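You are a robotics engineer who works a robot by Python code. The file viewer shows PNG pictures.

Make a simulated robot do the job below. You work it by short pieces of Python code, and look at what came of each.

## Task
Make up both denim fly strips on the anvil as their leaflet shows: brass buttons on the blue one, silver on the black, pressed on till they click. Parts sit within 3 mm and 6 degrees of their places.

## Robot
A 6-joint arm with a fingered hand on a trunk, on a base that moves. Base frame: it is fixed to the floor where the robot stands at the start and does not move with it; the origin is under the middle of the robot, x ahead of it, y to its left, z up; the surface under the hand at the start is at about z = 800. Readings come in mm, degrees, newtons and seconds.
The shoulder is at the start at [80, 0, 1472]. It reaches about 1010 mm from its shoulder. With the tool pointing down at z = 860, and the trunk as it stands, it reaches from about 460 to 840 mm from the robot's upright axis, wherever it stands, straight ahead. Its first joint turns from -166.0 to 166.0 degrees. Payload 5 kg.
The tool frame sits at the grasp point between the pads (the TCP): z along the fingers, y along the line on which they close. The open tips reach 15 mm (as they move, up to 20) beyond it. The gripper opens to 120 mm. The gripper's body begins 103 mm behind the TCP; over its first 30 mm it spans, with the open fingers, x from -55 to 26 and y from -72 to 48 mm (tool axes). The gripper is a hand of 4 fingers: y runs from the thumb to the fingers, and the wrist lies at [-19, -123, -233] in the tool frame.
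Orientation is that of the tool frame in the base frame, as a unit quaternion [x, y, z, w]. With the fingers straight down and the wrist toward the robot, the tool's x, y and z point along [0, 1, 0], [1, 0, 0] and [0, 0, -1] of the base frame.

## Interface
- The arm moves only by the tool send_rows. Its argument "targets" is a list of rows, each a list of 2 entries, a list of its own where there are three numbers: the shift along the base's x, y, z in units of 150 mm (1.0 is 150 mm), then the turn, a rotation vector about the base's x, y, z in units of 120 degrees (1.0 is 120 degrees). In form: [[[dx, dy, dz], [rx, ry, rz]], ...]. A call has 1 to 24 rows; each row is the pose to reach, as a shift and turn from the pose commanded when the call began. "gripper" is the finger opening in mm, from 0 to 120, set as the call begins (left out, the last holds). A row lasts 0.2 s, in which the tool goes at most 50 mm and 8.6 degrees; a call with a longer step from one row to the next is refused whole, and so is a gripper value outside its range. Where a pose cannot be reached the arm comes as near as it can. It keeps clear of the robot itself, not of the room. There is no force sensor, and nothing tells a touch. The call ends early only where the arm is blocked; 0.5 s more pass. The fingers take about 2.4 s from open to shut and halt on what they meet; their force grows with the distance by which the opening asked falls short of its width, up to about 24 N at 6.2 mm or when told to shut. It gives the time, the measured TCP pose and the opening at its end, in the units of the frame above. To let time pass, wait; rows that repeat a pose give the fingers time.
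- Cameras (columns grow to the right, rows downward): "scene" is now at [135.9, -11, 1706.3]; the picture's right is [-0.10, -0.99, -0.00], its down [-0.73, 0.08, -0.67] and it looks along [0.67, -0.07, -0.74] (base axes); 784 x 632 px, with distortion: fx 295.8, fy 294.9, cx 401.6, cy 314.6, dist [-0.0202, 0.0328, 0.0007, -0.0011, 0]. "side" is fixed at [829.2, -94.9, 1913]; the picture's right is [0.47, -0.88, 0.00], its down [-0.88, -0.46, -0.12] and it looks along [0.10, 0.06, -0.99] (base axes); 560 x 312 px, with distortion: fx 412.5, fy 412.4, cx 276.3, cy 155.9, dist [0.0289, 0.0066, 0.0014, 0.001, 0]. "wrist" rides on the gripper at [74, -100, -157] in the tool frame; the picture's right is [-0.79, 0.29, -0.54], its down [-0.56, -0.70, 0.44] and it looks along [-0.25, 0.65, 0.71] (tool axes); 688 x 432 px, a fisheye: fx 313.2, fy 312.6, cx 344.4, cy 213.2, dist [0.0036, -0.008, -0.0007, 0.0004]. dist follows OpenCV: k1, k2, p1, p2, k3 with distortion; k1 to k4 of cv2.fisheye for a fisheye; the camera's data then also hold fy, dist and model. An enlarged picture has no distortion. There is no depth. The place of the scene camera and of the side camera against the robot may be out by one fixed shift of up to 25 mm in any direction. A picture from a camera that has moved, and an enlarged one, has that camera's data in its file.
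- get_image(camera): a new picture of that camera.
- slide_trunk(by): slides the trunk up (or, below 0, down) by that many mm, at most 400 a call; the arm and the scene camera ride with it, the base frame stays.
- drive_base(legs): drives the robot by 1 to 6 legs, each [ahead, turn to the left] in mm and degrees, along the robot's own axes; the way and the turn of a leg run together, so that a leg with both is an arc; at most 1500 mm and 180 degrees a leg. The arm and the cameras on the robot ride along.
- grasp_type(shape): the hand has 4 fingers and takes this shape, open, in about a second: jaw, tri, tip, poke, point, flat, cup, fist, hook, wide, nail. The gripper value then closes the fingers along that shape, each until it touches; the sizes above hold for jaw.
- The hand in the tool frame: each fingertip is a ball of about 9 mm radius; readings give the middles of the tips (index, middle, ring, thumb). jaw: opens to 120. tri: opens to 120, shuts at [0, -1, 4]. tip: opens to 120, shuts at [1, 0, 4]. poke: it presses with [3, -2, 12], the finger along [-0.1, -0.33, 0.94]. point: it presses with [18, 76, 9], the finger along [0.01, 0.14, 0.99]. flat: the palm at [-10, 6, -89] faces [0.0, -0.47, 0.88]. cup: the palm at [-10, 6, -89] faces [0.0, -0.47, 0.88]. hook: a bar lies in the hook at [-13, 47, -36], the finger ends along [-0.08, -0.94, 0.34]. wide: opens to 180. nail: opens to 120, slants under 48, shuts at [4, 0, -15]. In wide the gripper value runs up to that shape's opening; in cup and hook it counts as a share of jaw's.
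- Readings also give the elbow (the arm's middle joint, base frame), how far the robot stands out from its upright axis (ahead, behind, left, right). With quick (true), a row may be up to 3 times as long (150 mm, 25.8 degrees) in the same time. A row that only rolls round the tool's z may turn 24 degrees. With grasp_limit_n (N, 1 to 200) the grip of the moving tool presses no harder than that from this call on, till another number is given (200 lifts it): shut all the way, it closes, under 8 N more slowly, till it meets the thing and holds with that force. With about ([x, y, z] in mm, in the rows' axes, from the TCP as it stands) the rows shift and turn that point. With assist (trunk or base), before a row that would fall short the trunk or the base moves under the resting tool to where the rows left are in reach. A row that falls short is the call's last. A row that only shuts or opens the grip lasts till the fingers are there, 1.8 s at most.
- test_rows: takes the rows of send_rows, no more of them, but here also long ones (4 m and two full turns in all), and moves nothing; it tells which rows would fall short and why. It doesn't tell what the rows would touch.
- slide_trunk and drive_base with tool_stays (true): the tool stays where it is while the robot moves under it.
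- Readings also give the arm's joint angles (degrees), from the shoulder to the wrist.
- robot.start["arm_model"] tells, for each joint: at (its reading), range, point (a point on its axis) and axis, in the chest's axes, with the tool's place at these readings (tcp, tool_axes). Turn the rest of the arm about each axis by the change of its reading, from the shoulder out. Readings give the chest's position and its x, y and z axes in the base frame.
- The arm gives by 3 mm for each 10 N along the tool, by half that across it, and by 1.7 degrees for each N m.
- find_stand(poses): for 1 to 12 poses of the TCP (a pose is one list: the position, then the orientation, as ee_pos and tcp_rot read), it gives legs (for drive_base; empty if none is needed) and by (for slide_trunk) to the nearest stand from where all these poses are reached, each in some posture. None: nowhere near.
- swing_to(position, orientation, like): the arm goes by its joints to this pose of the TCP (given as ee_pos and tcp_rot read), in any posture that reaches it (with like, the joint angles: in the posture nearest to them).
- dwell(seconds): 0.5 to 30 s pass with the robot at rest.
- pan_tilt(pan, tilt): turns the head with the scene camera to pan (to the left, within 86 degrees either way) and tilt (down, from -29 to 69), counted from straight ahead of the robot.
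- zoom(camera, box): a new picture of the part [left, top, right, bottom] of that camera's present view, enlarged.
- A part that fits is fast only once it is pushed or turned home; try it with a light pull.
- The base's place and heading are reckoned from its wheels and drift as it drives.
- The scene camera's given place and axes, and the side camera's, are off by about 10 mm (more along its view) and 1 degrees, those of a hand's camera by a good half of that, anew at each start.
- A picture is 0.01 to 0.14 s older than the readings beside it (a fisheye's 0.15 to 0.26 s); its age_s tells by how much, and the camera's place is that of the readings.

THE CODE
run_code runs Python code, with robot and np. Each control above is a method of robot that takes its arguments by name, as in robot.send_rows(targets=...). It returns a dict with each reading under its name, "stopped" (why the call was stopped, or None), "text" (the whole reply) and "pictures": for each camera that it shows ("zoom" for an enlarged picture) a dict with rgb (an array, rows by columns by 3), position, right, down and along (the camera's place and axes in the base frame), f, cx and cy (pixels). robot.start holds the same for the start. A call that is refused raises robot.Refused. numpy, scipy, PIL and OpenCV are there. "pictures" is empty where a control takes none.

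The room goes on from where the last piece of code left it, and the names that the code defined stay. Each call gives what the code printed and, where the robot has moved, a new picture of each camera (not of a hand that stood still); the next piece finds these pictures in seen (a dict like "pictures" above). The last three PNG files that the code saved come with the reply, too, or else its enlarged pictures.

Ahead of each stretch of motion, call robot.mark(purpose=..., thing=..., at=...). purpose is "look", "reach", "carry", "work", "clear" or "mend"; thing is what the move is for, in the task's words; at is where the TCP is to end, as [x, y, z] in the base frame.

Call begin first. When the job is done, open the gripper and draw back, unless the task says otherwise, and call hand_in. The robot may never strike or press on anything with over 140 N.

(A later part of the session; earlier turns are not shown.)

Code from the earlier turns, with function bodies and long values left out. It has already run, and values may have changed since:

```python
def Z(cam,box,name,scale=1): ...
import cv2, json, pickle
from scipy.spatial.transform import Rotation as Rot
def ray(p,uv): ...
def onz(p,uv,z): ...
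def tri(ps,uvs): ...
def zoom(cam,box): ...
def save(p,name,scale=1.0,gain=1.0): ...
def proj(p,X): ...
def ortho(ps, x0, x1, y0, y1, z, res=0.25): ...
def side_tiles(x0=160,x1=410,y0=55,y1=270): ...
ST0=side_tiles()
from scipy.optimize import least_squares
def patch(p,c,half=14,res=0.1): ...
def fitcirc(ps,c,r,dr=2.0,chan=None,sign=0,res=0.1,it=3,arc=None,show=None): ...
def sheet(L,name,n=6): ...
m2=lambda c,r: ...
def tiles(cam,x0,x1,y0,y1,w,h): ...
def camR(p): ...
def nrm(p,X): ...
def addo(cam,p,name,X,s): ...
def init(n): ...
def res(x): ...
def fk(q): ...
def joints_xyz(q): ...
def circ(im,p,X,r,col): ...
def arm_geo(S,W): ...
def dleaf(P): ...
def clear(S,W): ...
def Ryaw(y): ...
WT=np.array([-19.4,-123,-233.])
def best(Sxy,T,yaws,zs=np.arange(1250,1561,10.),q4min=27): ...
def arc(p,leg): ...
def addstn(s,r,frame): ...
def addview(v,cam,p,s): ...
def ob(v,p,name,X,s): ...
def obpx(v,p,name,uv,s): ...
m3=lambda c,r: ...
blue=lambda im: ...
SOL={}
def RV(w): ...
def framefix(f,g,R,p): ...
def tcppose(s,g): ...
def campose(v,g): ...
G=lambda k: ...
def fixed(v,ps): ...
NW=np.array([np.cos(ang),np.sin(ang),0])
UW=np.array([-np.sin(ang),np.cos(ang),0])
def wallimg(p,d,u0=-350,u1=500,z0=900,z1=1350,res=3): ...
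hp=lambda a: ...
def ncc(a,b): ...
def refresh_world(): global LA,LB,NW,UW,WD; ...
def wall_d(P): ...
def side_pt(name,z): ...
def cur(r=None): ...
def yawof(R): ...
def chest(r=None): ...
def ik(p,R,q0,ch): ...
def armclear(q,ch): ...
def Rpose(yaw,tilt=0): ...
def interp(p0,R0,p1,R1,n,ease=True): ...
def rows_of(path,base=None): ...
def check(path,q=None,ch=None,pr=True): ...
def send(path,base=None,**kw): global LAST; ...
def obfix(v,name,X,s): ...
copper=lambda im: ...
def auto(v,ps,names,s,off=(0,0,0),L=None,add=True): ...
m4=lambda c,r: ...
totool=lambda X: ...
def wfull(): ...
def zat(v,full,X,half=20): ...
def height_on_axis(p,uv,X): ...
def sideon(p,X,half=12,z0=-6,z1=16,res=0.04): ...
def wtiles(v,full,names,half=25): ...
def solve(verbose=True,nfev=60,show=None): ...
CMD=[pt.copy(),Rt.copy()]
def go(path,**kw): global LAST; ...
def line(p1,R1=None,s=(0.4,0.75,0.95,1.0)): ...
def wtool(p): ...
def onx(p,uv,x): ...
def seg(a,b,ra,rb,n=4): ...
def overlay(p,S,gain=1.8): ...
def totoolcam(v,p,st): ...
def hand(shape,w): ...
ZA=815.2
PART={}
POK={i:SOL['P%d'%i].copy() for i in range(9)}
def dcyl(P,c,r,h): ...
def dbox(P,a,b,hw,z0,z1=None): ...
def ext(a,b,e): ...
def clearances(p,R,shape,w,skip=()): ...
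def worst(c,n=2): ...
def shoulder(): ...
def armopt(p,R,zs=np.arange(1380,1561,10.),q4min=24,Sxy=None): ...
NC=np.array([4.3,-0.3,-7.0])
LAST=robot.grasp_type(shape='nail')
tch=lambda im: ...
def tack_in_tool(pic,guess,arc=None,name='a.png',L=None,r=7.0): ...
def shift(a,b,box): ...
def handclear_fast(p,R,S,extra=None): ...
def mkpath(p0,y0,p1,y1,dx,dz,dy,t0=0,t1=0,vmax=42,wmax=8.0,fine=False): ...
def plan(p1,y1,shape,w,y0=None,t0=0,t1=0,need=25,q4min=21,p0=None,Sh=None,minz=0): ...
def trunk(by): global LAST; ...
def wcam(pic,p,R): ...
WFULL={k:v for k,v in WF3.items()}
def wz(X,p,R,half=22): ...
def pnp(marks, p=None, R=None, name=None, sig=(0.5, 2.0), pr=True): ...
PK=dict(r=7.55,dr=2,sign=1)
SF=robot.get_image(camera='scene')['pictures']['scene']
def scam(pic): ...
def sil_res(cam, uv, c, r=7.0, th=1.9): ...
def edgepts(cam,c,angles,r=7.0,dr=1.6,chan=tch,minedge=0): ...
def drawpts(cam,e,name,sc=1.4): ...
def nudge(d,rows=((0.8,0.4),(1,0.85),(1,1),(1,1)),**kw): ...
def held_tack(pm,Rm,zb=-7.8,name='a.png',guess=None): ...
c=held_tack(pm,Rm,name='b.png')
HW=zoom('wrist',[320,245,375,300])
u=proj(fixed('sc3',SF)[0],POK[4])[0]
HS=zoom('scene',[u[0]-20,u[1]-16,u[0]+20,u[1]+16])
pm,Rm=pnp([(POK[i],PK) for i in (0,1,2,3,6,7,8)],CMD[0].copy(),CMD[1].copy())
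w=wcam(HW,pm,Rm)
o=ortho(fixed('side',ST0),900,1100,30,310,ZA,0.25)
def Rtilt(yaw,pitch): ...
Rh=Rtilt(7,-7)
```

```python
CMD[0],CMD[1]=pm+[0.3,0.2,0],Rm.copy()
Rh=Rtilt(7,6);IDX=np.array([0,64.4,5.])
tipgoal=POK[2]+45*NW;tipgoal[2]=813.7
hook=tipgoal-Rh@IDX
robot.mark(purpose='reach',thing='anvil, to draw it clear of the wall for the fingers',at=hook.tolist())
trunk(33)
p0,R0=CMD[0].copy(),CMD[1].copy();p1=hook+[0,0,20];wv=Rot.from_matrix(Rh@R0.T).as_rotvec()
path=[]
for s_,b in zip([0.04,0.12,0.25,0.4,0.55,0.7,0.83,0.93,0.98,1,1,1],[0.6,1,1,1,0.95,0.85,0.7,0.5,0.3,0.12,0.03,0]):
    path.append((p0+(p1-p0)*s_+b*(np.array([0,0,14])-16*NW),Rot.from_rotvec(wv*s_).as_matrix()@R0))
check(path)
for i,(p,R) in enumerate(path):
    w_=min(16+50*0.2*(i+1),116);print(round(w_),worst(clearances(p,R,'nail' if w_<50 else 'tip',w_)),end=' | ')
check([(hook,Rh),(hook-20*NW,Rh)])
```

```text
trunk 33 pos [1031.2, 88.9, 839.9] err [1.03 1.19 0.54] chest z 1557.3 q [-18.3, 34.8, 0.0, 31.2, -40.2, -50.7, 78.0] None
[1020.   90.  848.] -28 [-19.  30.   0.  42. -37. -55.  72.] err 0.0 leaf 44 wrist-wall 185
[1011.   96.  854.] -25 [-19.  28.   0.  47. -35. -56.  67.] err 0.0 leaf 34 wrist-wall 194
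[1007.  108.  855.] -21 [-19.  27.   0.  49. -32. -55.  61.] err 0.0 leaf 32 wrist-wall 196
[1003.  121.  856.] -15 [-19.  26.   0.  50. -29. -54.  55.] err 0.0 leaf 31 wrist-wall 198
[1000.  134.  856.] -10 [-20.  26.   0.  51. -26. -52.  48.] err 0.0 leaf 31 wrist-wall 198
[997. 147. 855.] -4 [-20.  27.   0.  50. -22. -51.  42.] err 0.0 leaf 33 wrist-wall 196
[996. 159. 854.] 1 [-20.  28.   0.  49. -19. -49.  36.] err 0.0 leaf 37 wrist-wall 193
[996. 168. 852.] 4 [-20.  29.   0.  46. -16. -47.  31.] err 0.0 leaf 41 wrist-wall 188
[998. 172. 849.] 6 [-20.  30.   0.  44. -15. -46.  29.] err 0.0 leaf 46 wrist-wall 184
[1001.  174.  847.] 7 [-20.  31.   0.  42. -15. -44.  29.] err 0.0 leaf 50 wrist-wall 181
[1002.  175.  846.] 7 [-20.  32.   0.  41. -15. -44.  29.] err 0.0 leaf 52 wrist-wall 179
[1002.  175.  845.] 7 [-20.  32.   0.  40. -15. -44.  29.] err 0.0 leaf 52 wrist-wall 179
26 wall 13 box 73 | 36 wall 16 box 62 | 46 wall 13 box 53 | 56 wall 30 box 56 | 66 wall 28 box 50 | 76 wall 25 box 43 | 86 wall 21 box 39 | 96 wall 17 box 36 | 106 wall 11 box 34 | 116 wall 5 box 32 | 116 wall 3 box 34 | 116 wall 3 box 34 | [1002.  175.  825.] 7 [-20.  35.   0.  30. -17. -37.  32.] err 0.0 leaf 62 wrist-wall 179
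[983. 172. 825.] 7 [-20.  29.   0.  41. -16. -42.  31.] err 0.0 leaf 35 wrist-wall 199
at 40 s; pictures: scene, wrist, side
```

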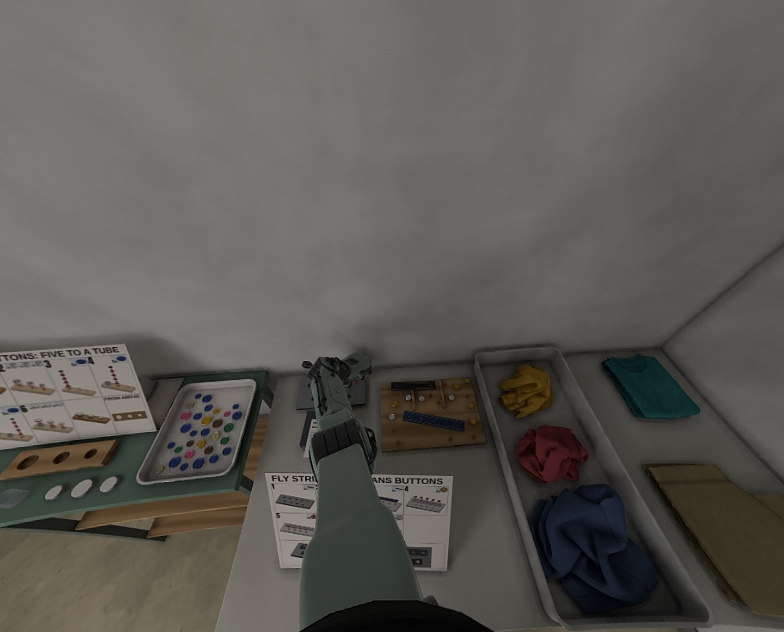

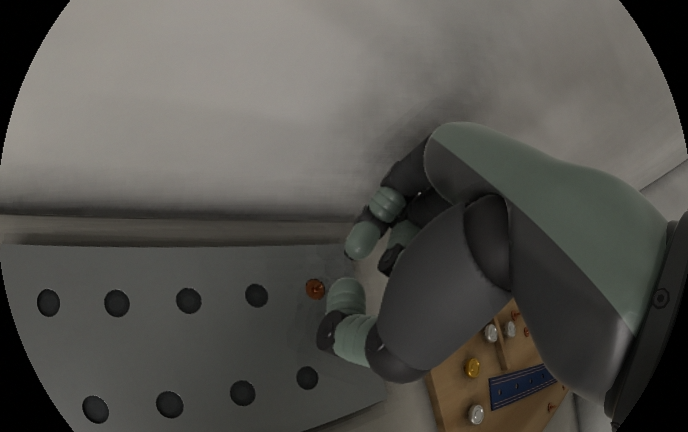

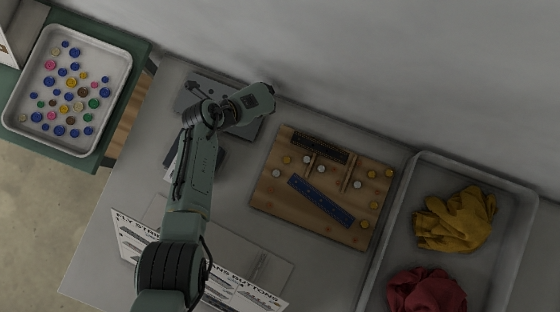

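```python
path=[(p-3*NW*min(1,i/5),R) for i,(p,R) in enumerate(path)]
r=go(path,gripper=120,grasp_limit_n=200)
pm,Rm=pnp([(POK[i],PK) for i in (0,1,5,6,2,7)],CMD[0].copy(),CMD[1].copy(),name='b.png')
ti=pm+Rm@np.array(LAST['fingertips'][0]);print('index from far row',(ti-POK[2])@NW,(ti-POK[2])@UW,ti[2])
u=proj(wtool(WFULL),LAST['fingertips'][0])[0];save(zoom('wrist',[u[0]-60,u[1]-60,u[0]+60,u[1]+60]),'a.png',1.3,1.8)
```

```text
t 42.3 pos [1001.   175.9  846.4] err [1.52 1.59 1.  ] rot err [ 0.35 -0.13 -0.52] width 114.4 stopped None chest z 1557.4 q [-19.8, 31.2, 0.0, 41.1, -15.4, -43.8, 29.7]
  tips [0.6, 68.2, 2.8] [0.5, -69.9, 1.8]
pnp n 6 of 6 corr [ 0.14 -0.06 -0.36 -0.01  0.01  0.11] sd [0.11 0.1  0.17] rms 0.1
index from far row 46.018024914049136 0.2106344729644331 835.6972556121292
at 42 s; pictures: scene, wrist, side, b.png, a.png
```

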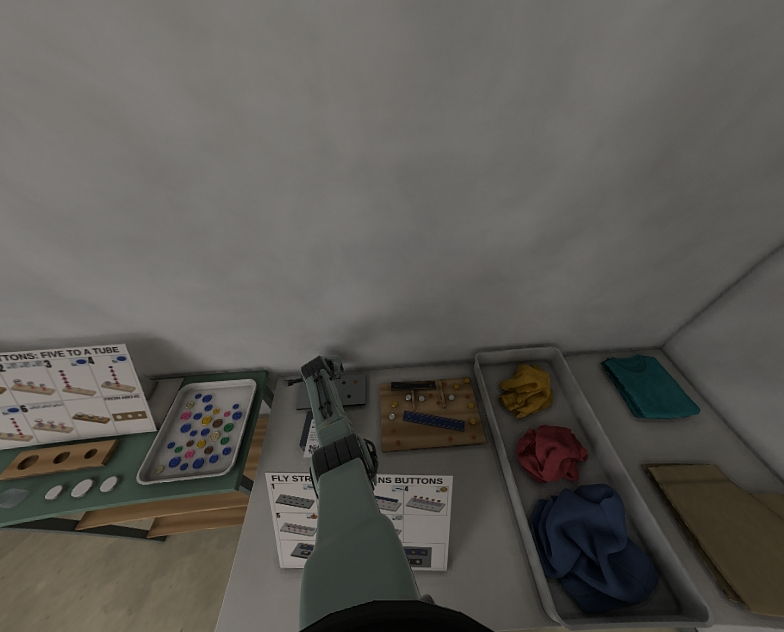

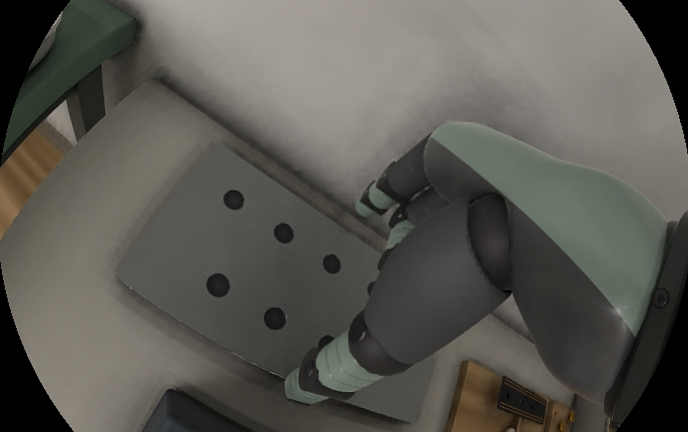

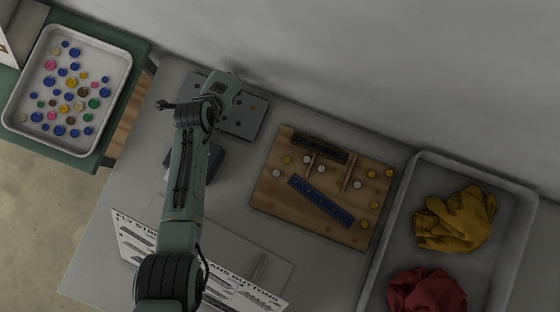

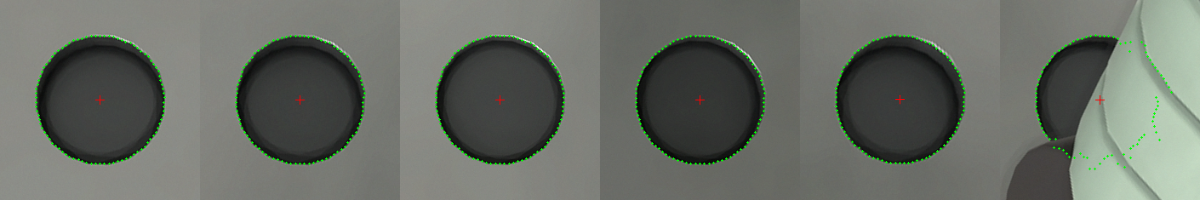

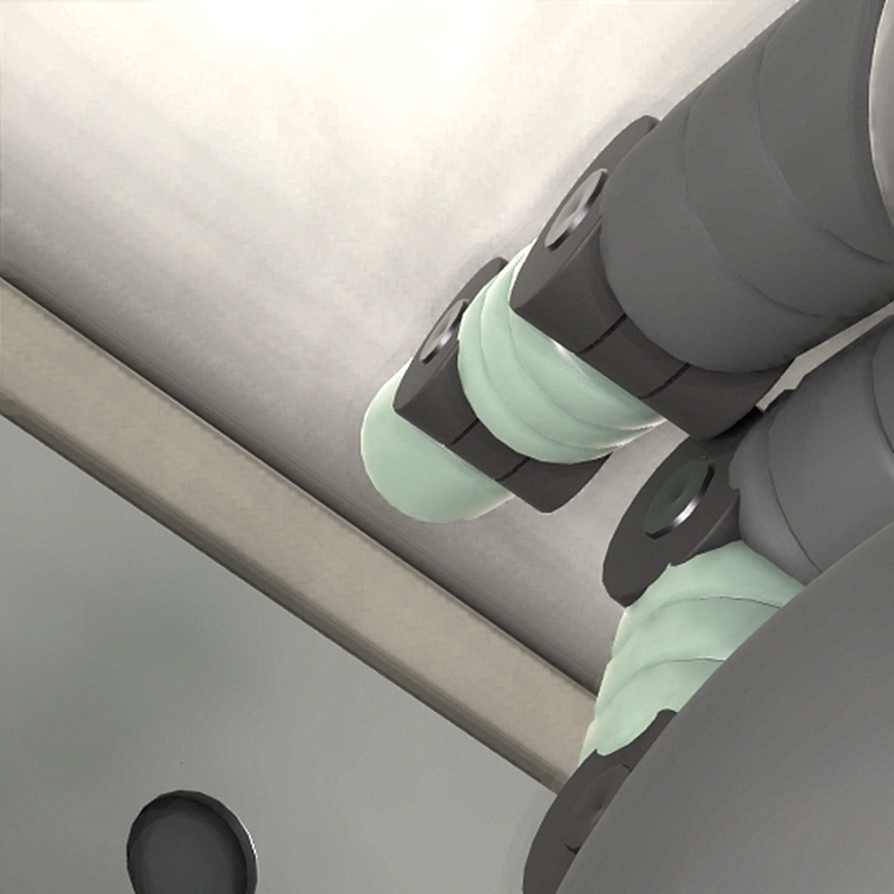

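```python
CMD[0],CMD[1]=pm.copy(),Rm.copy()
p0=CMD[0].copy()
robot.mark(purpose='work',thing='anvil, to draw it clear of the wall for the fingers',at=(p0-[0,0,21.5]-22*NW).tolist())
path=[(p0+[0,0,-a]-b*NW,CMD[1]) for a,b in [(7,0),(15,0),(20,0.5),(21.5,2),(21.5,5),(21.5,8),(21.5,11),(21.5,13),(21.5,13)]]
r=go(path)
def side_anvil(idx,guess=None):
    T=[zoom('side',[165,62,258,114]),zoom('side',[200,88,293,140]),zoom('side',[165,88,258,140])];F=fixed('side',T);out={}
    for i in idx:
        g=POK[i] if guess is None else POK[i]+guess
        c,rr,e=fitcirc(F,g,7.55,3.5,sign=1);c,rr,e=fitcirc(F,c,7.55,1,sign=1);out[i]=c;print(i,'moved',(c-SOL['P%d'%i])[:2],round(rr,2),round(e,2))
    return out,F
o,F=side_anvil([3,8]);save(ortho(F,900,1100,30,310,ZA,0.25),'a.png',gain=1.5)
```

```text
t 44.6 pos [988.3 174.2 825.9] err [1.74 1.45 1.88] rot err [ 0.22 -0.23 -0.16] width 107.8 stopped None chest z 1557.3 q [-20.2, 30.6, 0.0, 38.4, -16.9, -40.6, 31.9]
  tips [-0.4, 70.8, 1.8] [0.5, -69.9, 1.8]
3 moved [-0.11 -0.01] 7.47 0.05
8 moved [-0.11  0.07] 7.53 0.05
at 45 s; pictures: scene, wrist, side, a.png
```

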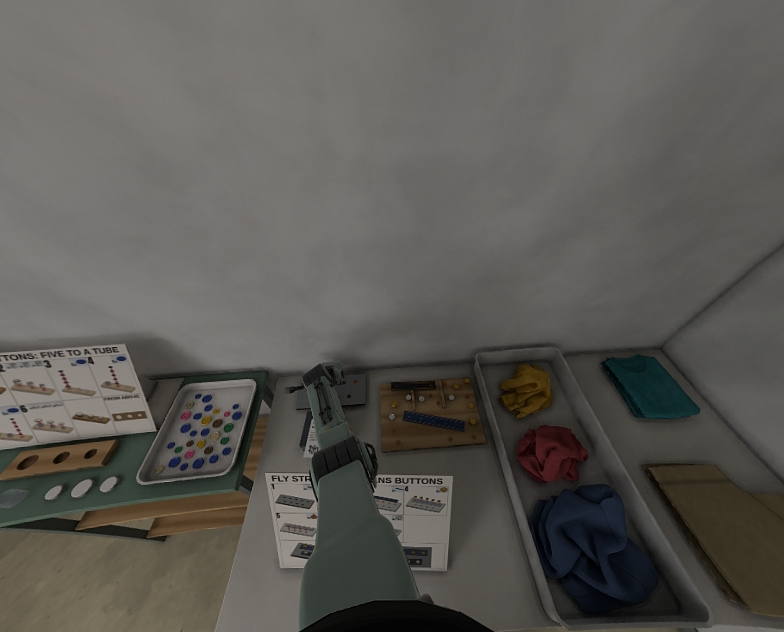

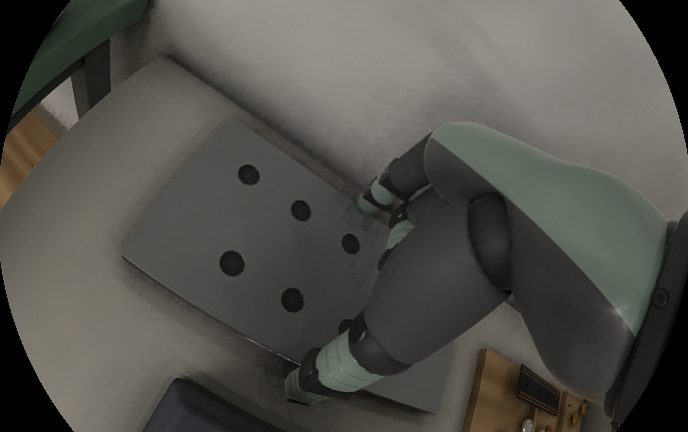

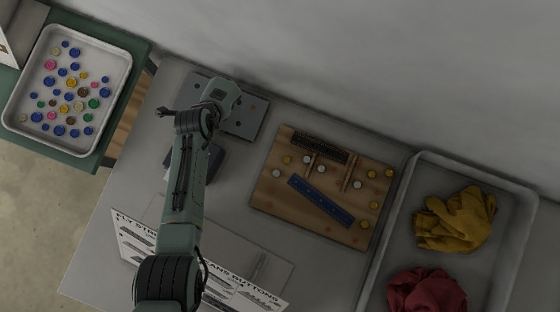

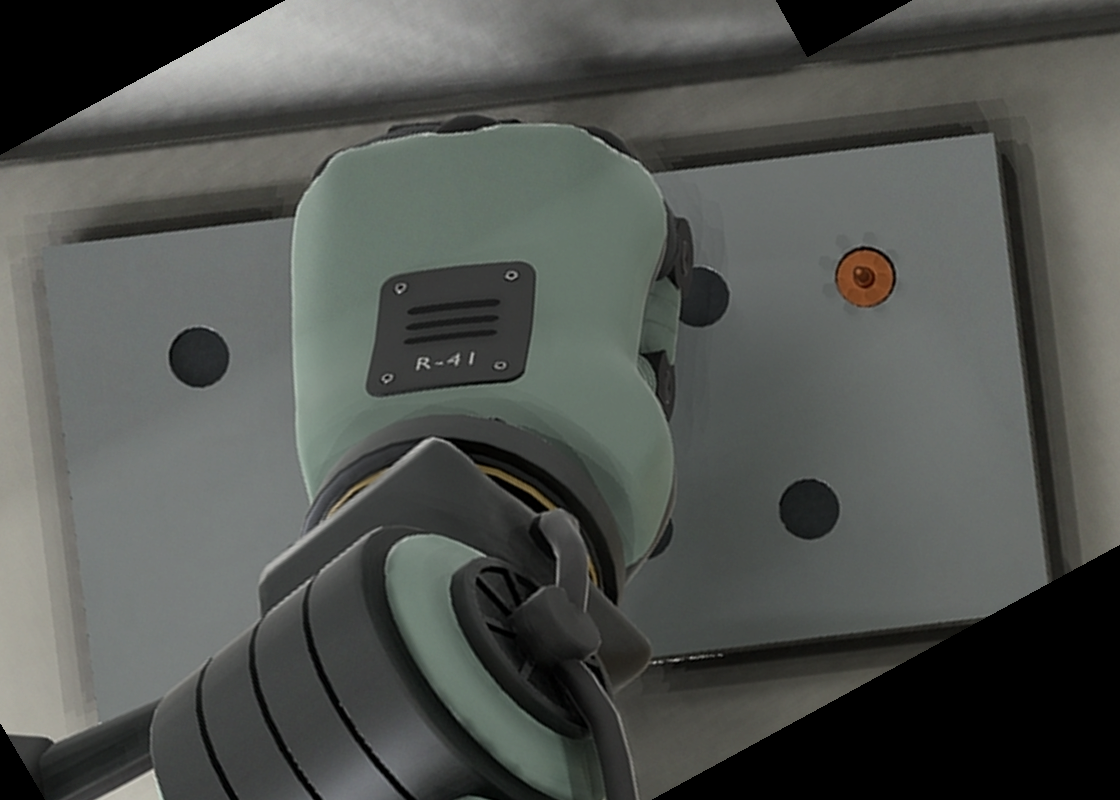

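```python
F0=fixed('side',ST0)
REF={i:fitcirc(F0,POK[i],7.55,1,sign=1)[0] for i in range(9)}
for i in (0,8): print(i,(fitcirc(F,POK[i],7.55,1,sign=1)[0]-REF[i])[:2])
pm,Rm=pnp([(POK[i],PK) for i in (0,1,5,6,2)],CMD[0].copy(),CMD[1].copy())
ti=pm+Rm@np.array(LAST['fingertips'][0]);print('index from far row',(ti-POK[2])@NW,(ti-POK[2])@UW,ti[2])
u=proj(wtool(WFULL),[0.6,68.2,2.8])[0];pz=zoom('wrist',[u[0]-60,u[1]-60,u[0]+60,u[1]+60]);save(pz,'a.png',1.3,1.8)
print(onx(wtool(pz),np.array([445,440])/1.3,0.3))
```

```text
0 [ 0.   -0.01]
8 [-0.09  0.07]
pnp n 5 of 5 corr [ 0.04 -0.14 -0.04  2.33 -0.02  1.25] sd [0.11 0.06 0.26] rms 0.07
index from far row 38.03835725385094 -1.1503865339399986 816.3421685443435
[ 0.3  69.97  2.81]
at 45 s; pictures: a.png
```

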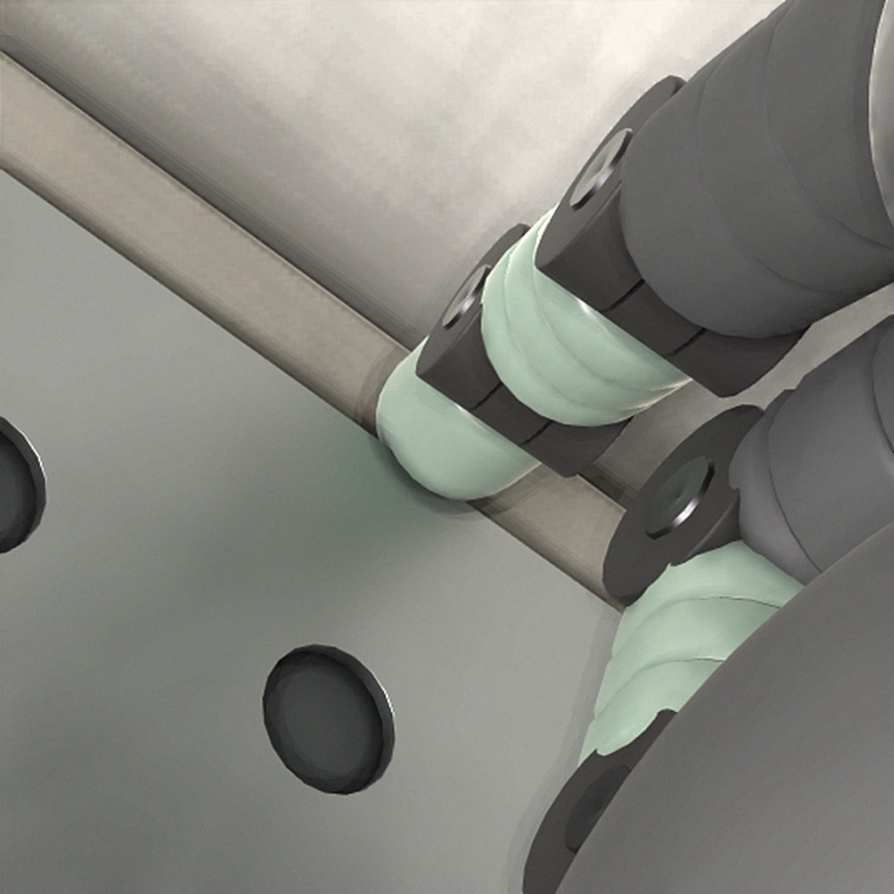

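```python
p0=CMD[0].copy()
r=go([(p0+[0,0,-a]-b*NW,CMD[1]) for a,b in [(1.5,1),(2.5,3),(2.5,5),(2.5,5)]])
def side_move(idx,guess=(0,0,0)):
    F=fixed('side',[zoom('side',[165,62,258,114]),zoom('side',[200,88,293,140]),zoom('side',[165,88,258,140])]);out={}
    for i in idx:
        c=fitcirc(F,REF[i]+guess,7.55,3.5,sign=1)[0];c,rr,e=fitcirc(F,c,7.55,1,sign=1);out[i]=c-REF[i];print(i,'moved',out[i][:2],round(rr,2),round(e,2))
    return out,F
o,F=side_move([0,8]);save(ortho(F,900,1100,30,310,ZA,0.25),'b.png',gain=1.5)
pm,Rm=pnp([(POK[i],PK) for i in (0,1,5,6,2)],CMD[0].copy(),CMD[1].copy(),sig=(0.5,5))
pz=zoom('wrist',[u[0]-60,u[1]-60,u[0]+60,u[1]+60]);save(pz,'a.png',1.3,1.8)
```

```text
t 46.0 pos [987.7 174.5 824.7] err [6.1  2.36 3.18] rot err [ 0.33 -0.8  -0.09] width 107.0 stopped None chest z 1558.3 q [-20.4, 29.7, 0.0, 39.8, -17.1, -40.5, 32.1]
  tips [-0.4, 70.8, 1.8] [0.5, -69.9, 1.8]
0 moved [ 0. -0.] 7.53 0.05
8 moved [-0.09  0.08] 7.54 0.05
Traceback (most recent call last):
  File "code62", line 9, in <module>
    pm,Rm=pnp([(POK[i],PK) for i in (0,1,5,6,2)],CMD[0].copy(),CMD[1].copy(),sig=(0.5,5))
          ~~~^^^^^^^^^^^^^^^^^^^^^^^^^^^^^^^^^^^^^^^^^^^^^^^^^^^^^^^^^^^^^^^^^^^^^^^^^^^^
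  File "code50", line 33, in pnp
    f=least_squares(res,np.zeros(6),loss='soft_l1');p=p0+f.x[3:];R=RV(f.x[:3])@R0
  File "code50", line 31, in res
    Rn=RV(x[:3])@R0;v=(XS-p0-x[3:])@Rn-o;v/=np.linalg.norm(v,axis=1,keepdims=True)
                       ~~^~~
ValueError: operands could not be broadcast together with shapes (0,) (3,)
at 47 s; pictures: scene, wrist, side, b.png
```

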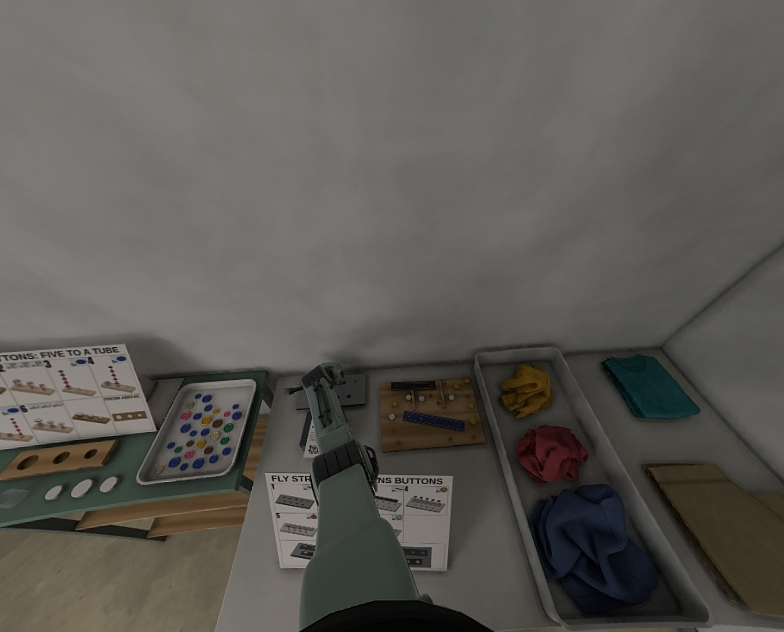

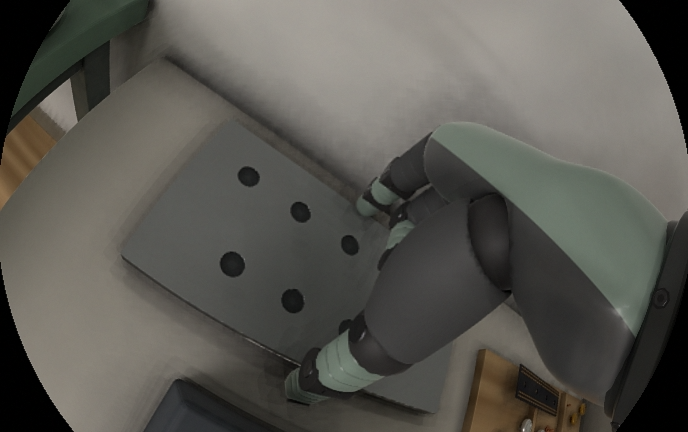

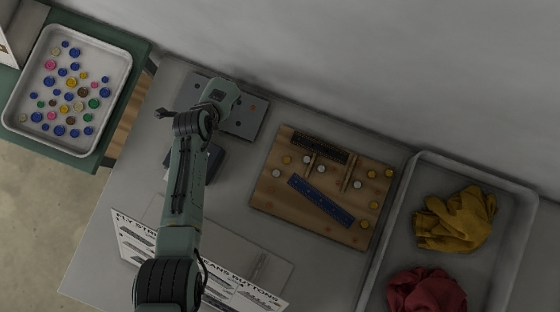

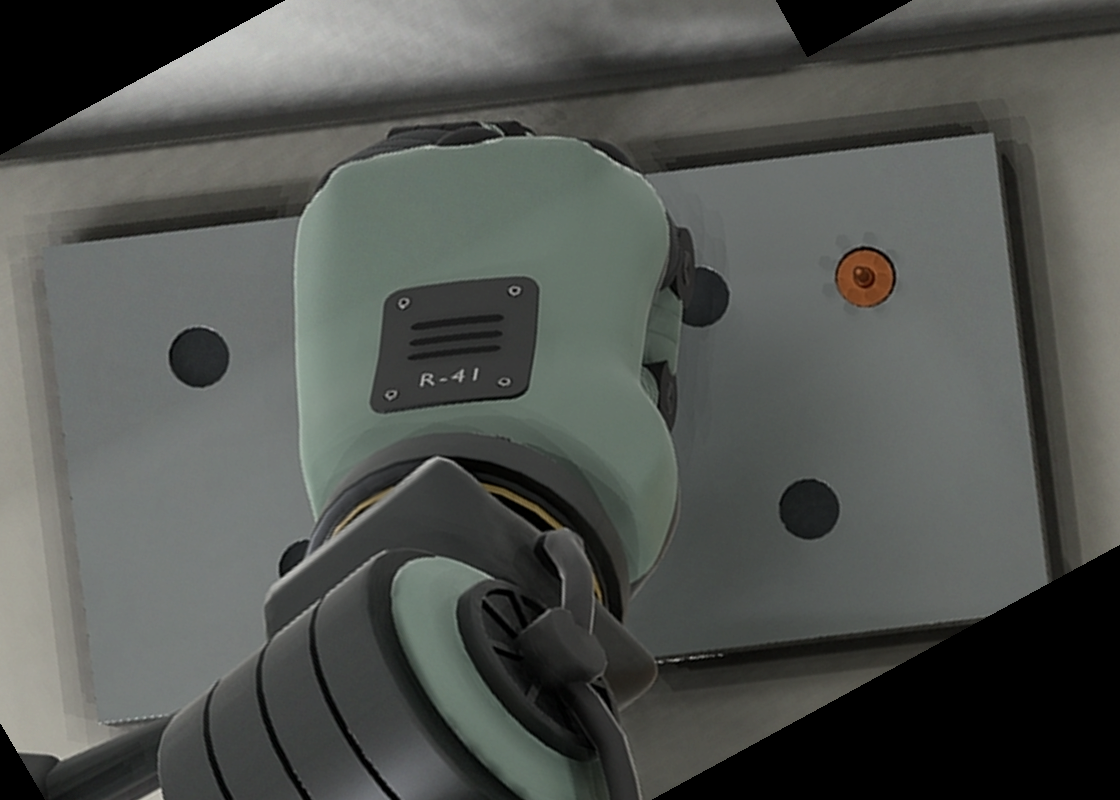

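```python
p0=CMD[0].copy()
robot.mark(purpose='clear',thing='anvil',at=(p0+8*NW+[0,0,40]).tolist())
r=go([(p0+[0,0,a]+b*NW,CMD[1]) for a,b in [(1,7),(4,13),(14,14),(28,12),(40,8)]])
def ikfull(p,R,chz=None,q0=None):
    c,A=chest();c=c.copy()
    if chz is not None: c[2]=chz
    # walk there from a neutral posture, so that the wrist keeps its branch
    q=np.array([0,25,0,50,0,-50,0.]) if q0 is None else np.array(q0,float)
    return ik(p,R,q,(c,A))
def wrist_angles(p,yaw,tilt,chz):
    q=None;W=p+Rpose(yaw,tilt)@WT
    for k in np.linspace(0,1,12):
        y=8+(yaw-8)*k;R=Rpose(y,tilt*k);q,e=ikfull(W-R@WT,R,chz,q)
    return q.round(),round(e,1)
for k in ['T2','T4','T0','T1']:
    print(k)
    for y in range(-170,181,10):
        R=Rpose(y);p=PART[k]-R@NC;c=clearances(p,R,'nail',24,skip=(k,));a=armopt(p,R)
        if min(c.values())>1 and a[0]>12: print('   ',y,worst(c),a,wrist_angles(p,y,0,a[1]))
```

```text
t 48.2 pos [988.3 174.4 861.7] err [-1.24  1.29  0.18] rot err [-0.12 -0.09 -0.14] width 114.4 stopped None chest z 1558.7 q [-20.2, 27.3, 0.0, 50.8, -14.5, -49.7, 28.2]
  tips [0.2, 68.4, 3.2] [0.5, -69.9, 1.8]
T2
    -170 blue 2 rib2 47 (53, 1540, 28) (array([ 17.,  35.,   0.,  28., -11., -98., 163.]), np.float64(0.0))
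    -160 blue 3 rib2 49 (49, 1550, 30) (array([ 15.,  33.,   0.,  30., -16., -96., 156.]), np.float64(0.0))
    -150 blue 4 rib2 53 (41, 1560, 33) (array([ 13.,  30.,   0.,  33., -20., -94., 149.]), np.float64(0.0))
    -140 blue 6 T4 47 (19, 1560, 41) (array([ 12.,  25.,   0.,  41., -25., -95., 140.]), np.float64(0.0))
    70 blue 14 T4 20 (14, 1560, 51) (array([  40.,   19.,    0.,   51.,   37.,  -81., -111.]), np.float64(0.0))
    80 T4 17 blue 20 (22, 1560, 44) (array([  39.,   23.,    0.,   44.,   34.,  -84., -120.]), np.float64(0.0))
    90 blue 13 T4 16 (35, 1560, 37) (array([  37.,   28.,    0.,   37.,   32.,  -86., -128.]), np.float64(0.0))
    100 blue 9 T4 17 (55, 1560, 27) (array([  36.,   33.,    0.,   27.,   29.,  -85., -137.]), np.float64(0.0))
    110 blue 6 T4 20 (41, 1540, 31) (array([  34.,   33.,    0.,   31.,   25.,  -92., -141.]), np.float64(0.0))
    120 blue 4 T4 26 (40, 1530, 30) (array([  32.,   35.,    0.,   30.,   21.,  -96., -148.]), np.float64(0.0))
    130 blue 4 B4 30 (36, 1520, 31) (array([  30.,   35.,    0.,   31.,   17.,  -99., -154.]), np.float64(0.0))
    140 blue 2 B4 33 (48, 1520, 27) (array([  28.,   37.,    0.,   27.,   12.,  -99., -162.]), np.float64(0.0))
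    150 blue 1 B4 38 (55, 1520, 25) (array([  25.,   38.,    0.,   25.,    8.,  -99., -169.]), np.float64(0.0))
    160 blue 1 B4 45 (54, 1520, 26) (array([  23.,   38.,    0.,   26.,    3., -101., -176.]), np.float64(0.0))
    170 blue 1 rib2 47 (46, 1520, 29) (array([  21.,   36.,    0.,   29.,   -2., -102., -183.]), np.float64(0.0))
    180 blue 1 rib2 46 (53, 1530, 27) (array([  19.,   36.,    0.,   27.,   -7., -100., -190.]), np.float64(0.0))
T4
    -160 B4 4 blue 6 (54, 1530, 26) (array([ 23.,  37.,   0.,  26., -20., -94., 149.]), np.float64(0.0))
    -150 blue 4 B4 10 (60, 1550, 25) (array([ 21.,  35.,   0.,  25., -24., -89., 144.]), np.float64(0.0))
    -140 blue 3 tub 13 (43, 1560, 31) (array([ 20.,  31.,   0.,  32., -28., -87., 136.]), np.float64(0.0))
    -130 blue 2 tub 5 (16, 1560, 42) (array([ 19.,  25.,   0.,  42., -32., -87., 126.]), np.float64(0.0))
    30 B4 4 blue 4 (40, 1560, 60) (array([ 48.,  13.,   0.,  60.,  39., -65., -85.]), np.float64(0.0))
    40 blue 3 tub 4 (45, 1560, 54) (array([ 48.,  17.,   0.,  54.,  39., -70., -94.]), np.float64(0.0))
    140 tub 3 B4 5 (41, 1470, 28) (array([  34.,   42.,    0.,   28.,    9., -106., -167.]), np.float64(0.0))
T0
    -130 T1 3 S0 12 (52, 1560, 27) (array([-10.,  33.,   0.,  27., -19., -93., 153.]), np.float64(0.0))
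    -120 T1 9 S0 17 (25, 1560, 37) (array([-12.,  28.,   0.,  37., -23., -94., 144.]), np.float64(0.0))
    110 blue 9 S0 22 (25, 1560, 39) (array([  14.,   27.,    0.,   39.,   33.,  -85., -125.]), np.float64(0.0))
    120 blue 7 S0 23 (51, 1560, 30) (array([  12.,   32.,    0.,   30.,   30.,  -85., -133.]), np.float64(0.0))
    130 blue 6 S0 20 (61, 1550, 26) (array([  10.,   35.,    0.,   26.,   26.,  -88., -140.]), np.float64(0.0))
    140 blue 6 S0 14 (45, 1530, 31) (array([   9.,   34.,    0.,   31.,   23.,  -95., -145.]), np.float64(0.0))
    150 S0 7 blue 8 (44, 1520, 31) (array([   6.,   35.,    0.,   31.,   19.,  -99., -151.]), np.float64(0.0))
    160 S0 1 blue 12 (59, 1520, 26) (array([   4.,   38.,    0.,   26.,   14.,  -98., -159.]), np.float64(0.0))
T1
    -140 T0 2 S0 29 (15, 1560, 42) (array([  -8.,   25.,    0.,   42.,  -15., -101.,  157.]), np.float64(0.0))
    130 T0 21 blue 27 (19, 1560, 41) (array([  13.,   25.,    0.,   41.,   25.,  -94., -139.]), np.float64(0.0))
    140 T0 21 blue 23 (34, 1560, 36) (array([  10.,   28.,    0.,   36.,   22.,  -95., -147.]), np.float64(0.0))
    150 T0 17 blue 22 (47, 1560, 31) (array([   8.,   31.,    0.,   31.,   17.,  -95., -154.]), np.float64(0.0))
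    160 T0 13 blue 21 (59, 1560, 27) (array([   6.,   33.,    0.,   27.,   13.,  -95., -161.]), np.float64(0.0))
    170 T0 8 blue 21 (65, 1560, 25) (array([   4.,   34.,    0.,   25.,    9.,  -95., -168.]), np.float64(0.0))
    180 T0 2 S0 20 (64, 1560, 25) (array([   1.,   34.,    0.,   25.,    4.,  -96., -174.]), np.float64(0.0))
at 48 s; pictures: scene, wrist, side
```

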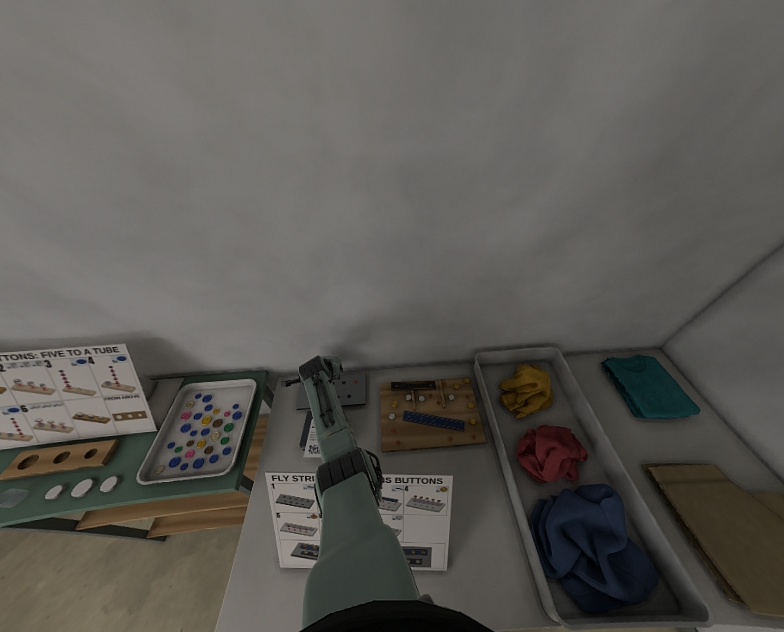

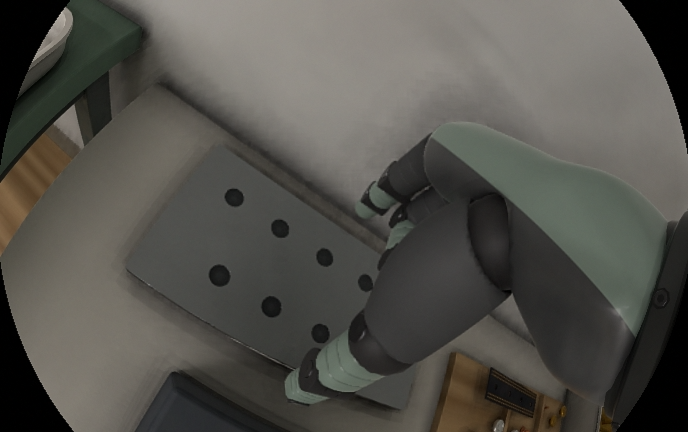

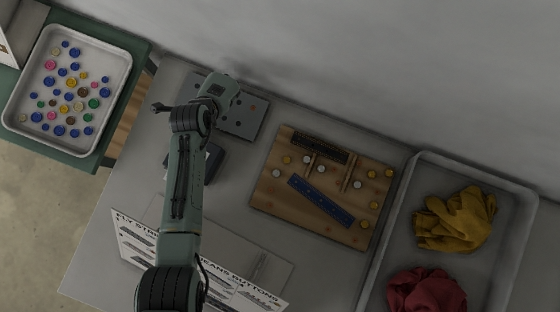

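```python
def f_pocket(cam,X,it,L):
    c,rr,e=fitcirc([cam],X,7.55,3.2 if it==0 else 1.0,sign=1,show=L);return c,abs(rr-7.55)<(1.0 if it==0 else 0.3) and e<0.2
def f_hole(cam,X,it,L):
    c,rr,e=fitcirc([cam],X,3.45,2.6 if it==0 else 0.9,chan=lambda im:im[...,2]-0.5*im[...,0],sign=1,show=L);return c,abs(rr-3.45)<(0.8 if it==0 else 0.3) and e<0.2
def blob(cam,X,chan,r,half=13):
    # coarse centre of a coloured disc near X
    im=patch([cam],X,half+r,0.25).astype(float);g=chan(im);k=np.zeros((int(2*(r+2)/0.25)+1,)*2,np.float32);yy,xx=np.indices(k.shape);d=np.hypot(yy-k.shape[0]//2,xx-k.shape[0]//2)*0.25
    k[d<r]=1/(d<r).sum();k[(d>=r)&(d<r+2)]=-0.6/((d>=r)&(d<r+2)).sum();m=cv2.filter2D(g.astype(np.float32),-1,k);n=int(r/0.25);m[:n]=m[-n:]=-1e9;m[:,:n]=m[:,-n:]=-1e9
    i,j=np.unravel_index(m.argmax(),m.shape);return np.array([X[0]+half+r-i*0.25,X[1]+half+r-j*0.25,X[2]])
cop=lambda im:np.clip((im[...,0]-im[...,1])/(im[...,0]+im[...,1]+8),0,0.3)*255
def f_tack(cam,X,it,L):
    # X: centre of the head's underside
    c0=np.array(X,float)
    if it==0: c0=blob(cam,c0+[0,0,1],cop,7,6)-[0,0,1]
    for dr in (1.8,1.0):
        e=edgepts(cam,c0+[0,0,0.9],np.arange(0,360,5.),r=7.3,dr=dr,minedge=4)
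        if len(e)<15: return c0,False
        f=least_squares(lambda c:sil_res(cam,e,np.r_[c,c0[2]]),c0[:2],loss='cauchy',f_scale=0.1);c0=np.r_[f.x,c0[2]]
    if L is not None:
        v=np.clip(patch([cam],c0+[0,0,.9],12).astype(float)*1.8,0,255).astype(np.uint8).copy()
        for q in onz(cam,e,c0[2]+.9)-c0: cv2.circle(v,(int(120-q[1]*10),int(120-q[0]*10)),1,(0,255,0),-1)
        L.append(cv2.resize(v,(200,200)))
    return c0,(np.abs(f.fun)<0.25).sum()>28
def visible(X,p,R,S,rad=6):
    o=wtool(WFULL)['position'];x=(X-p)@R;d=x-o;D=np.linalg.norm(d);d=d/D;u=proj(wtool(WFULL),x)[0]
    if not(18<u[0]<670 and 14<u[1]<418 and np.hypot(u[0]-344,u[1]-213)<325): return False
    v=S[:-4,:3]-o;t=v@d;miss=np.linalg.norm(v-t[:,None]*d,axis=1)-S[:-4,3]-rad*t/D
    return not((miss<0)&(t>25)&(t<D)).any()
def locate(marks,p=None,R=None,shape='nail',w=24,name='b.png',sig=(0.3,1.5),nmax=8):
    if p is None: p,R=cur()
    S=hand(shape,w);marks=sorted([m for m in marks if visible(m[0],p,R,S)],key=lambda m:np.linalg.norm(m[0]-p))[:nmax]
    p0,R0=p.copy(),R.copy();pics=[]
    for X,fn in marks:
        hit=None
        for q in pics:
            u=proj(wcam(q,p,R),X)[0]
            if (u>170).all() and (u<518).all(): hit=q
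        pics.append(hit if hit is not None else wz(X,p,R,30))
    o=wtool(WFULL)['position'];sd=np.array([9,9,9.]);x=np.zeros(6);D=[];L=[]
    for it in range(3):
        L=[];D=[];XS=[]
        for (X,fn),q in zip(marks,pics):
            c,ok=fn(wcam(q,p,R),X,0 if it<2 else 1,L)
            if ok: d=(c-p)@R-o;D.append(d/np.linalg.norm(d));XS.append(X)
        if not D: print('locate: no marks');break
        D=np.array(D);XS=np.array(XS);sg=np.hypot(3e-4,0.12/np.linalg.norm(XS-(p+R@o),axis=1))[:,None]
        def res(x):
            v=(XS-p0-x[3:])@(RV(x[:3])@R0)-o;v/=np.linalg.norm(v,axis=1,keepdims=True)
            return np.r_[((v-D)/sg).ravel(),x[:3]/sig[0],x[3:]/sig[1]]
        f=least_squares(res,np.zeros(6),loss='soft_l1');x=f.x;p=p0+x[3:];R=RV(x[:3])@R0;sd=np.sqrt(np.diag(np.linalg.inv(f.jac.T@f.jac)))[3:]
    if len(D): print('locate n',len(D),'of',len(marks),'corr',x,'sd',sd,'rms',round(float(np.sqrt(np.mean(f.fun[:-6]**2))),2))
    if name and L: sheet(L,name,min(9,len(L)))
    return p,R
HOLES={i:SOL['H%d'%i].copy() for i in range(5)}
FILLED={4}
def board_marks(skip=()): return [(X,f_hole) for X in HOLES.values()]+[(PART[k],f_tack) for k in PART if k[0]=='T' and k not in skip]
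def anvil_marks(skip=()): return [(POK[i],f_pocket) for i in range(9) if i not in FILLED and i not in skip]
GRIP=np.array([4.5,-1.2,-6.8])
def to_tack(k,yaw,w0=24,t0=0,hover=14):
    R=Rpose(yaw);goal=PART[k]-R@GRIP+[0,0,hover]
    robot.mark(purpose='reach',thing='tack on the board',at=(goal-[0,0,hover]).tolist())
    path=plan(goal,yaw,'nail',w0,minz=30);path.append(path[-1])
    return path,goal,R
# the hand is pitched 6 degrees now; level it over the first rows
R0=CMD[1].copy();CMDR=Rpose(yawof(R0));CMD[1]=CMDR
path,goal,R=to_tack('T2',88,w0=30);CMD[1]=R0
dR=Rot.from_matrix(R0@CMDR.T).as_rotvec();path=[(p-NW*8*np.exp(-i/3)*min(1,i+.5),Rot.from_rotvec(dR*max(0,1-(i+1)/8)).as_matrix()@R_) if i<12 else (p,R_) for i,(p,R_) in enumerate(path)]
print(len(path),check(path,pr=False)[0]);print([round(clearances(p,R_,'tip' if i<6 else 'nail',max(116-10*i,24))['wall']) for i,(p,R_) in enumerate(path)],[round(clearances(p,R_,'tip',max(116-10*i,24))['box']) for i,(p,R_) in enumerate(path)])
print(robot.test_rows(targets=rows_of(path,CMD))['text'])
```

```text
plan (dx,dz,dyaw) (70, 30, 20) short by 0 arm 20 hand 32 q4 45
18 24.918016278724835
[19, 23, 25, 29, 28, 30, 35, 45, 59, 78, 100, 125, 150, 177, 205, 224, 231, 231] [22, 31, 42, 56, 76, 98, 120, 126, 132, 146, 165, 188, 215, 243, 271, 289, 295, 295]
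every row is in reach
fingertips at the last pose, as now bent (base frame): [[844.0, -174.0, 817.0], [854.0, -246.0, 876.0], [874.0, -251.0, 886.0], [839.0, -312.0, 818.0]]
at 48 s; pictures: scene, wrist, side
```

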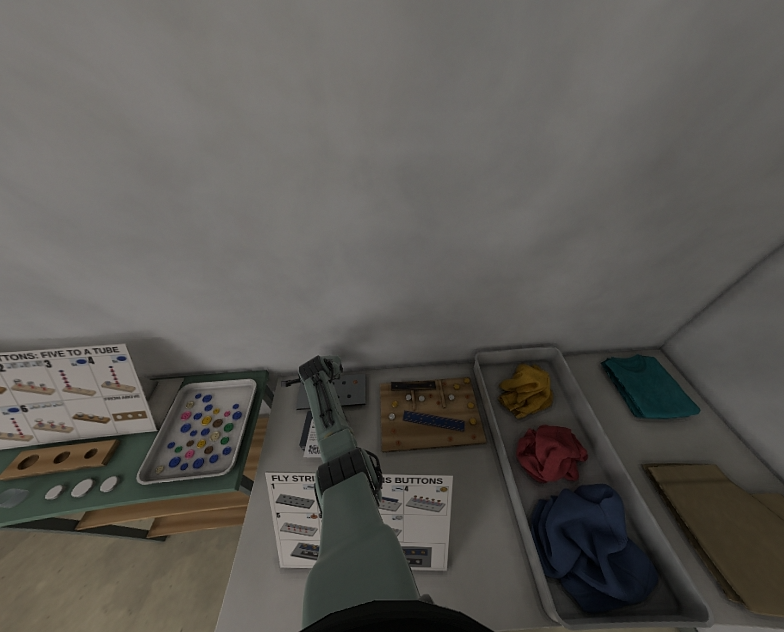

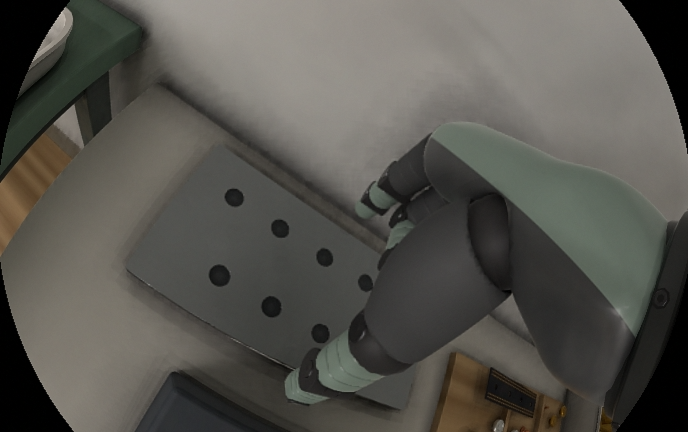

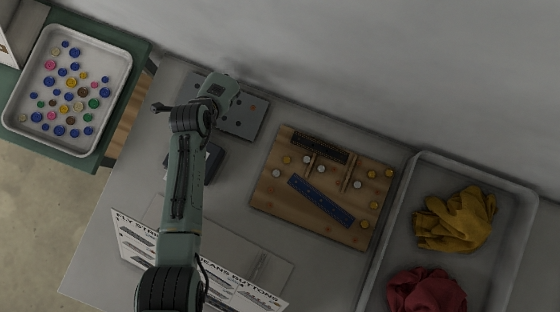

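```python
def pathclear(path,shape,w,skip=()):
    m=[min(clearances(p,R_,shape,w,skip).items(),key=lambda kv:kv[1]) for p,R_ in path];i=int(np.argmin([v for k,v in m]));return i,m[i][0],round(float(m[i][1]),1)
print(pathclear(path[3:],'nail',24,('T2',)))
r=go(path,gripper=24)
def see_tack(k):
    pm,Rm=locate(board_marks((k,)))
    pic=zoom('wrist',[305,230,385,310]);L=[];c,ok=f_tack(wcam(pic,pm,Rm),PART[k],0,L);save(pic,'a.png',1.2,2.0)
    print('tack - map',c-PART[k],ok,'in tool',(c-pm)@Rm,'pose - cmd',pm-CMD[0]);return pm,Rm,c
pm,Rm,c=see_tack('T2')
```

```text
(13, 'T4', 23.6)
t 52.1 pos [ 841.7 -243.1  817.6] err [ 0.37  0.02 -1.  ] rot err [-0.   -0.11 -0.29] width 24.1 stopped None chest z 1558.7 q [37.5, 24.5, 0.0, 45.7, 32.3, -89.3, -123.3]
  tips [4.8, 21.2, -14.3] [3.0, -22.2, -16.2]
locate n 3 of 3 corr [ 0.07 -0.05  0.11  0.53 -0.54  0.69] sd [0.38 0.15 0.74] rms 0.12
tack - map [0.25 0.02 0.  ] True in tool [ 5.18 -0.71  6.88] pose - cmd [ 0.9  -0.52 -0.31]
at 52 s; pictures: scene, wrist, side, b.png, a.png
```

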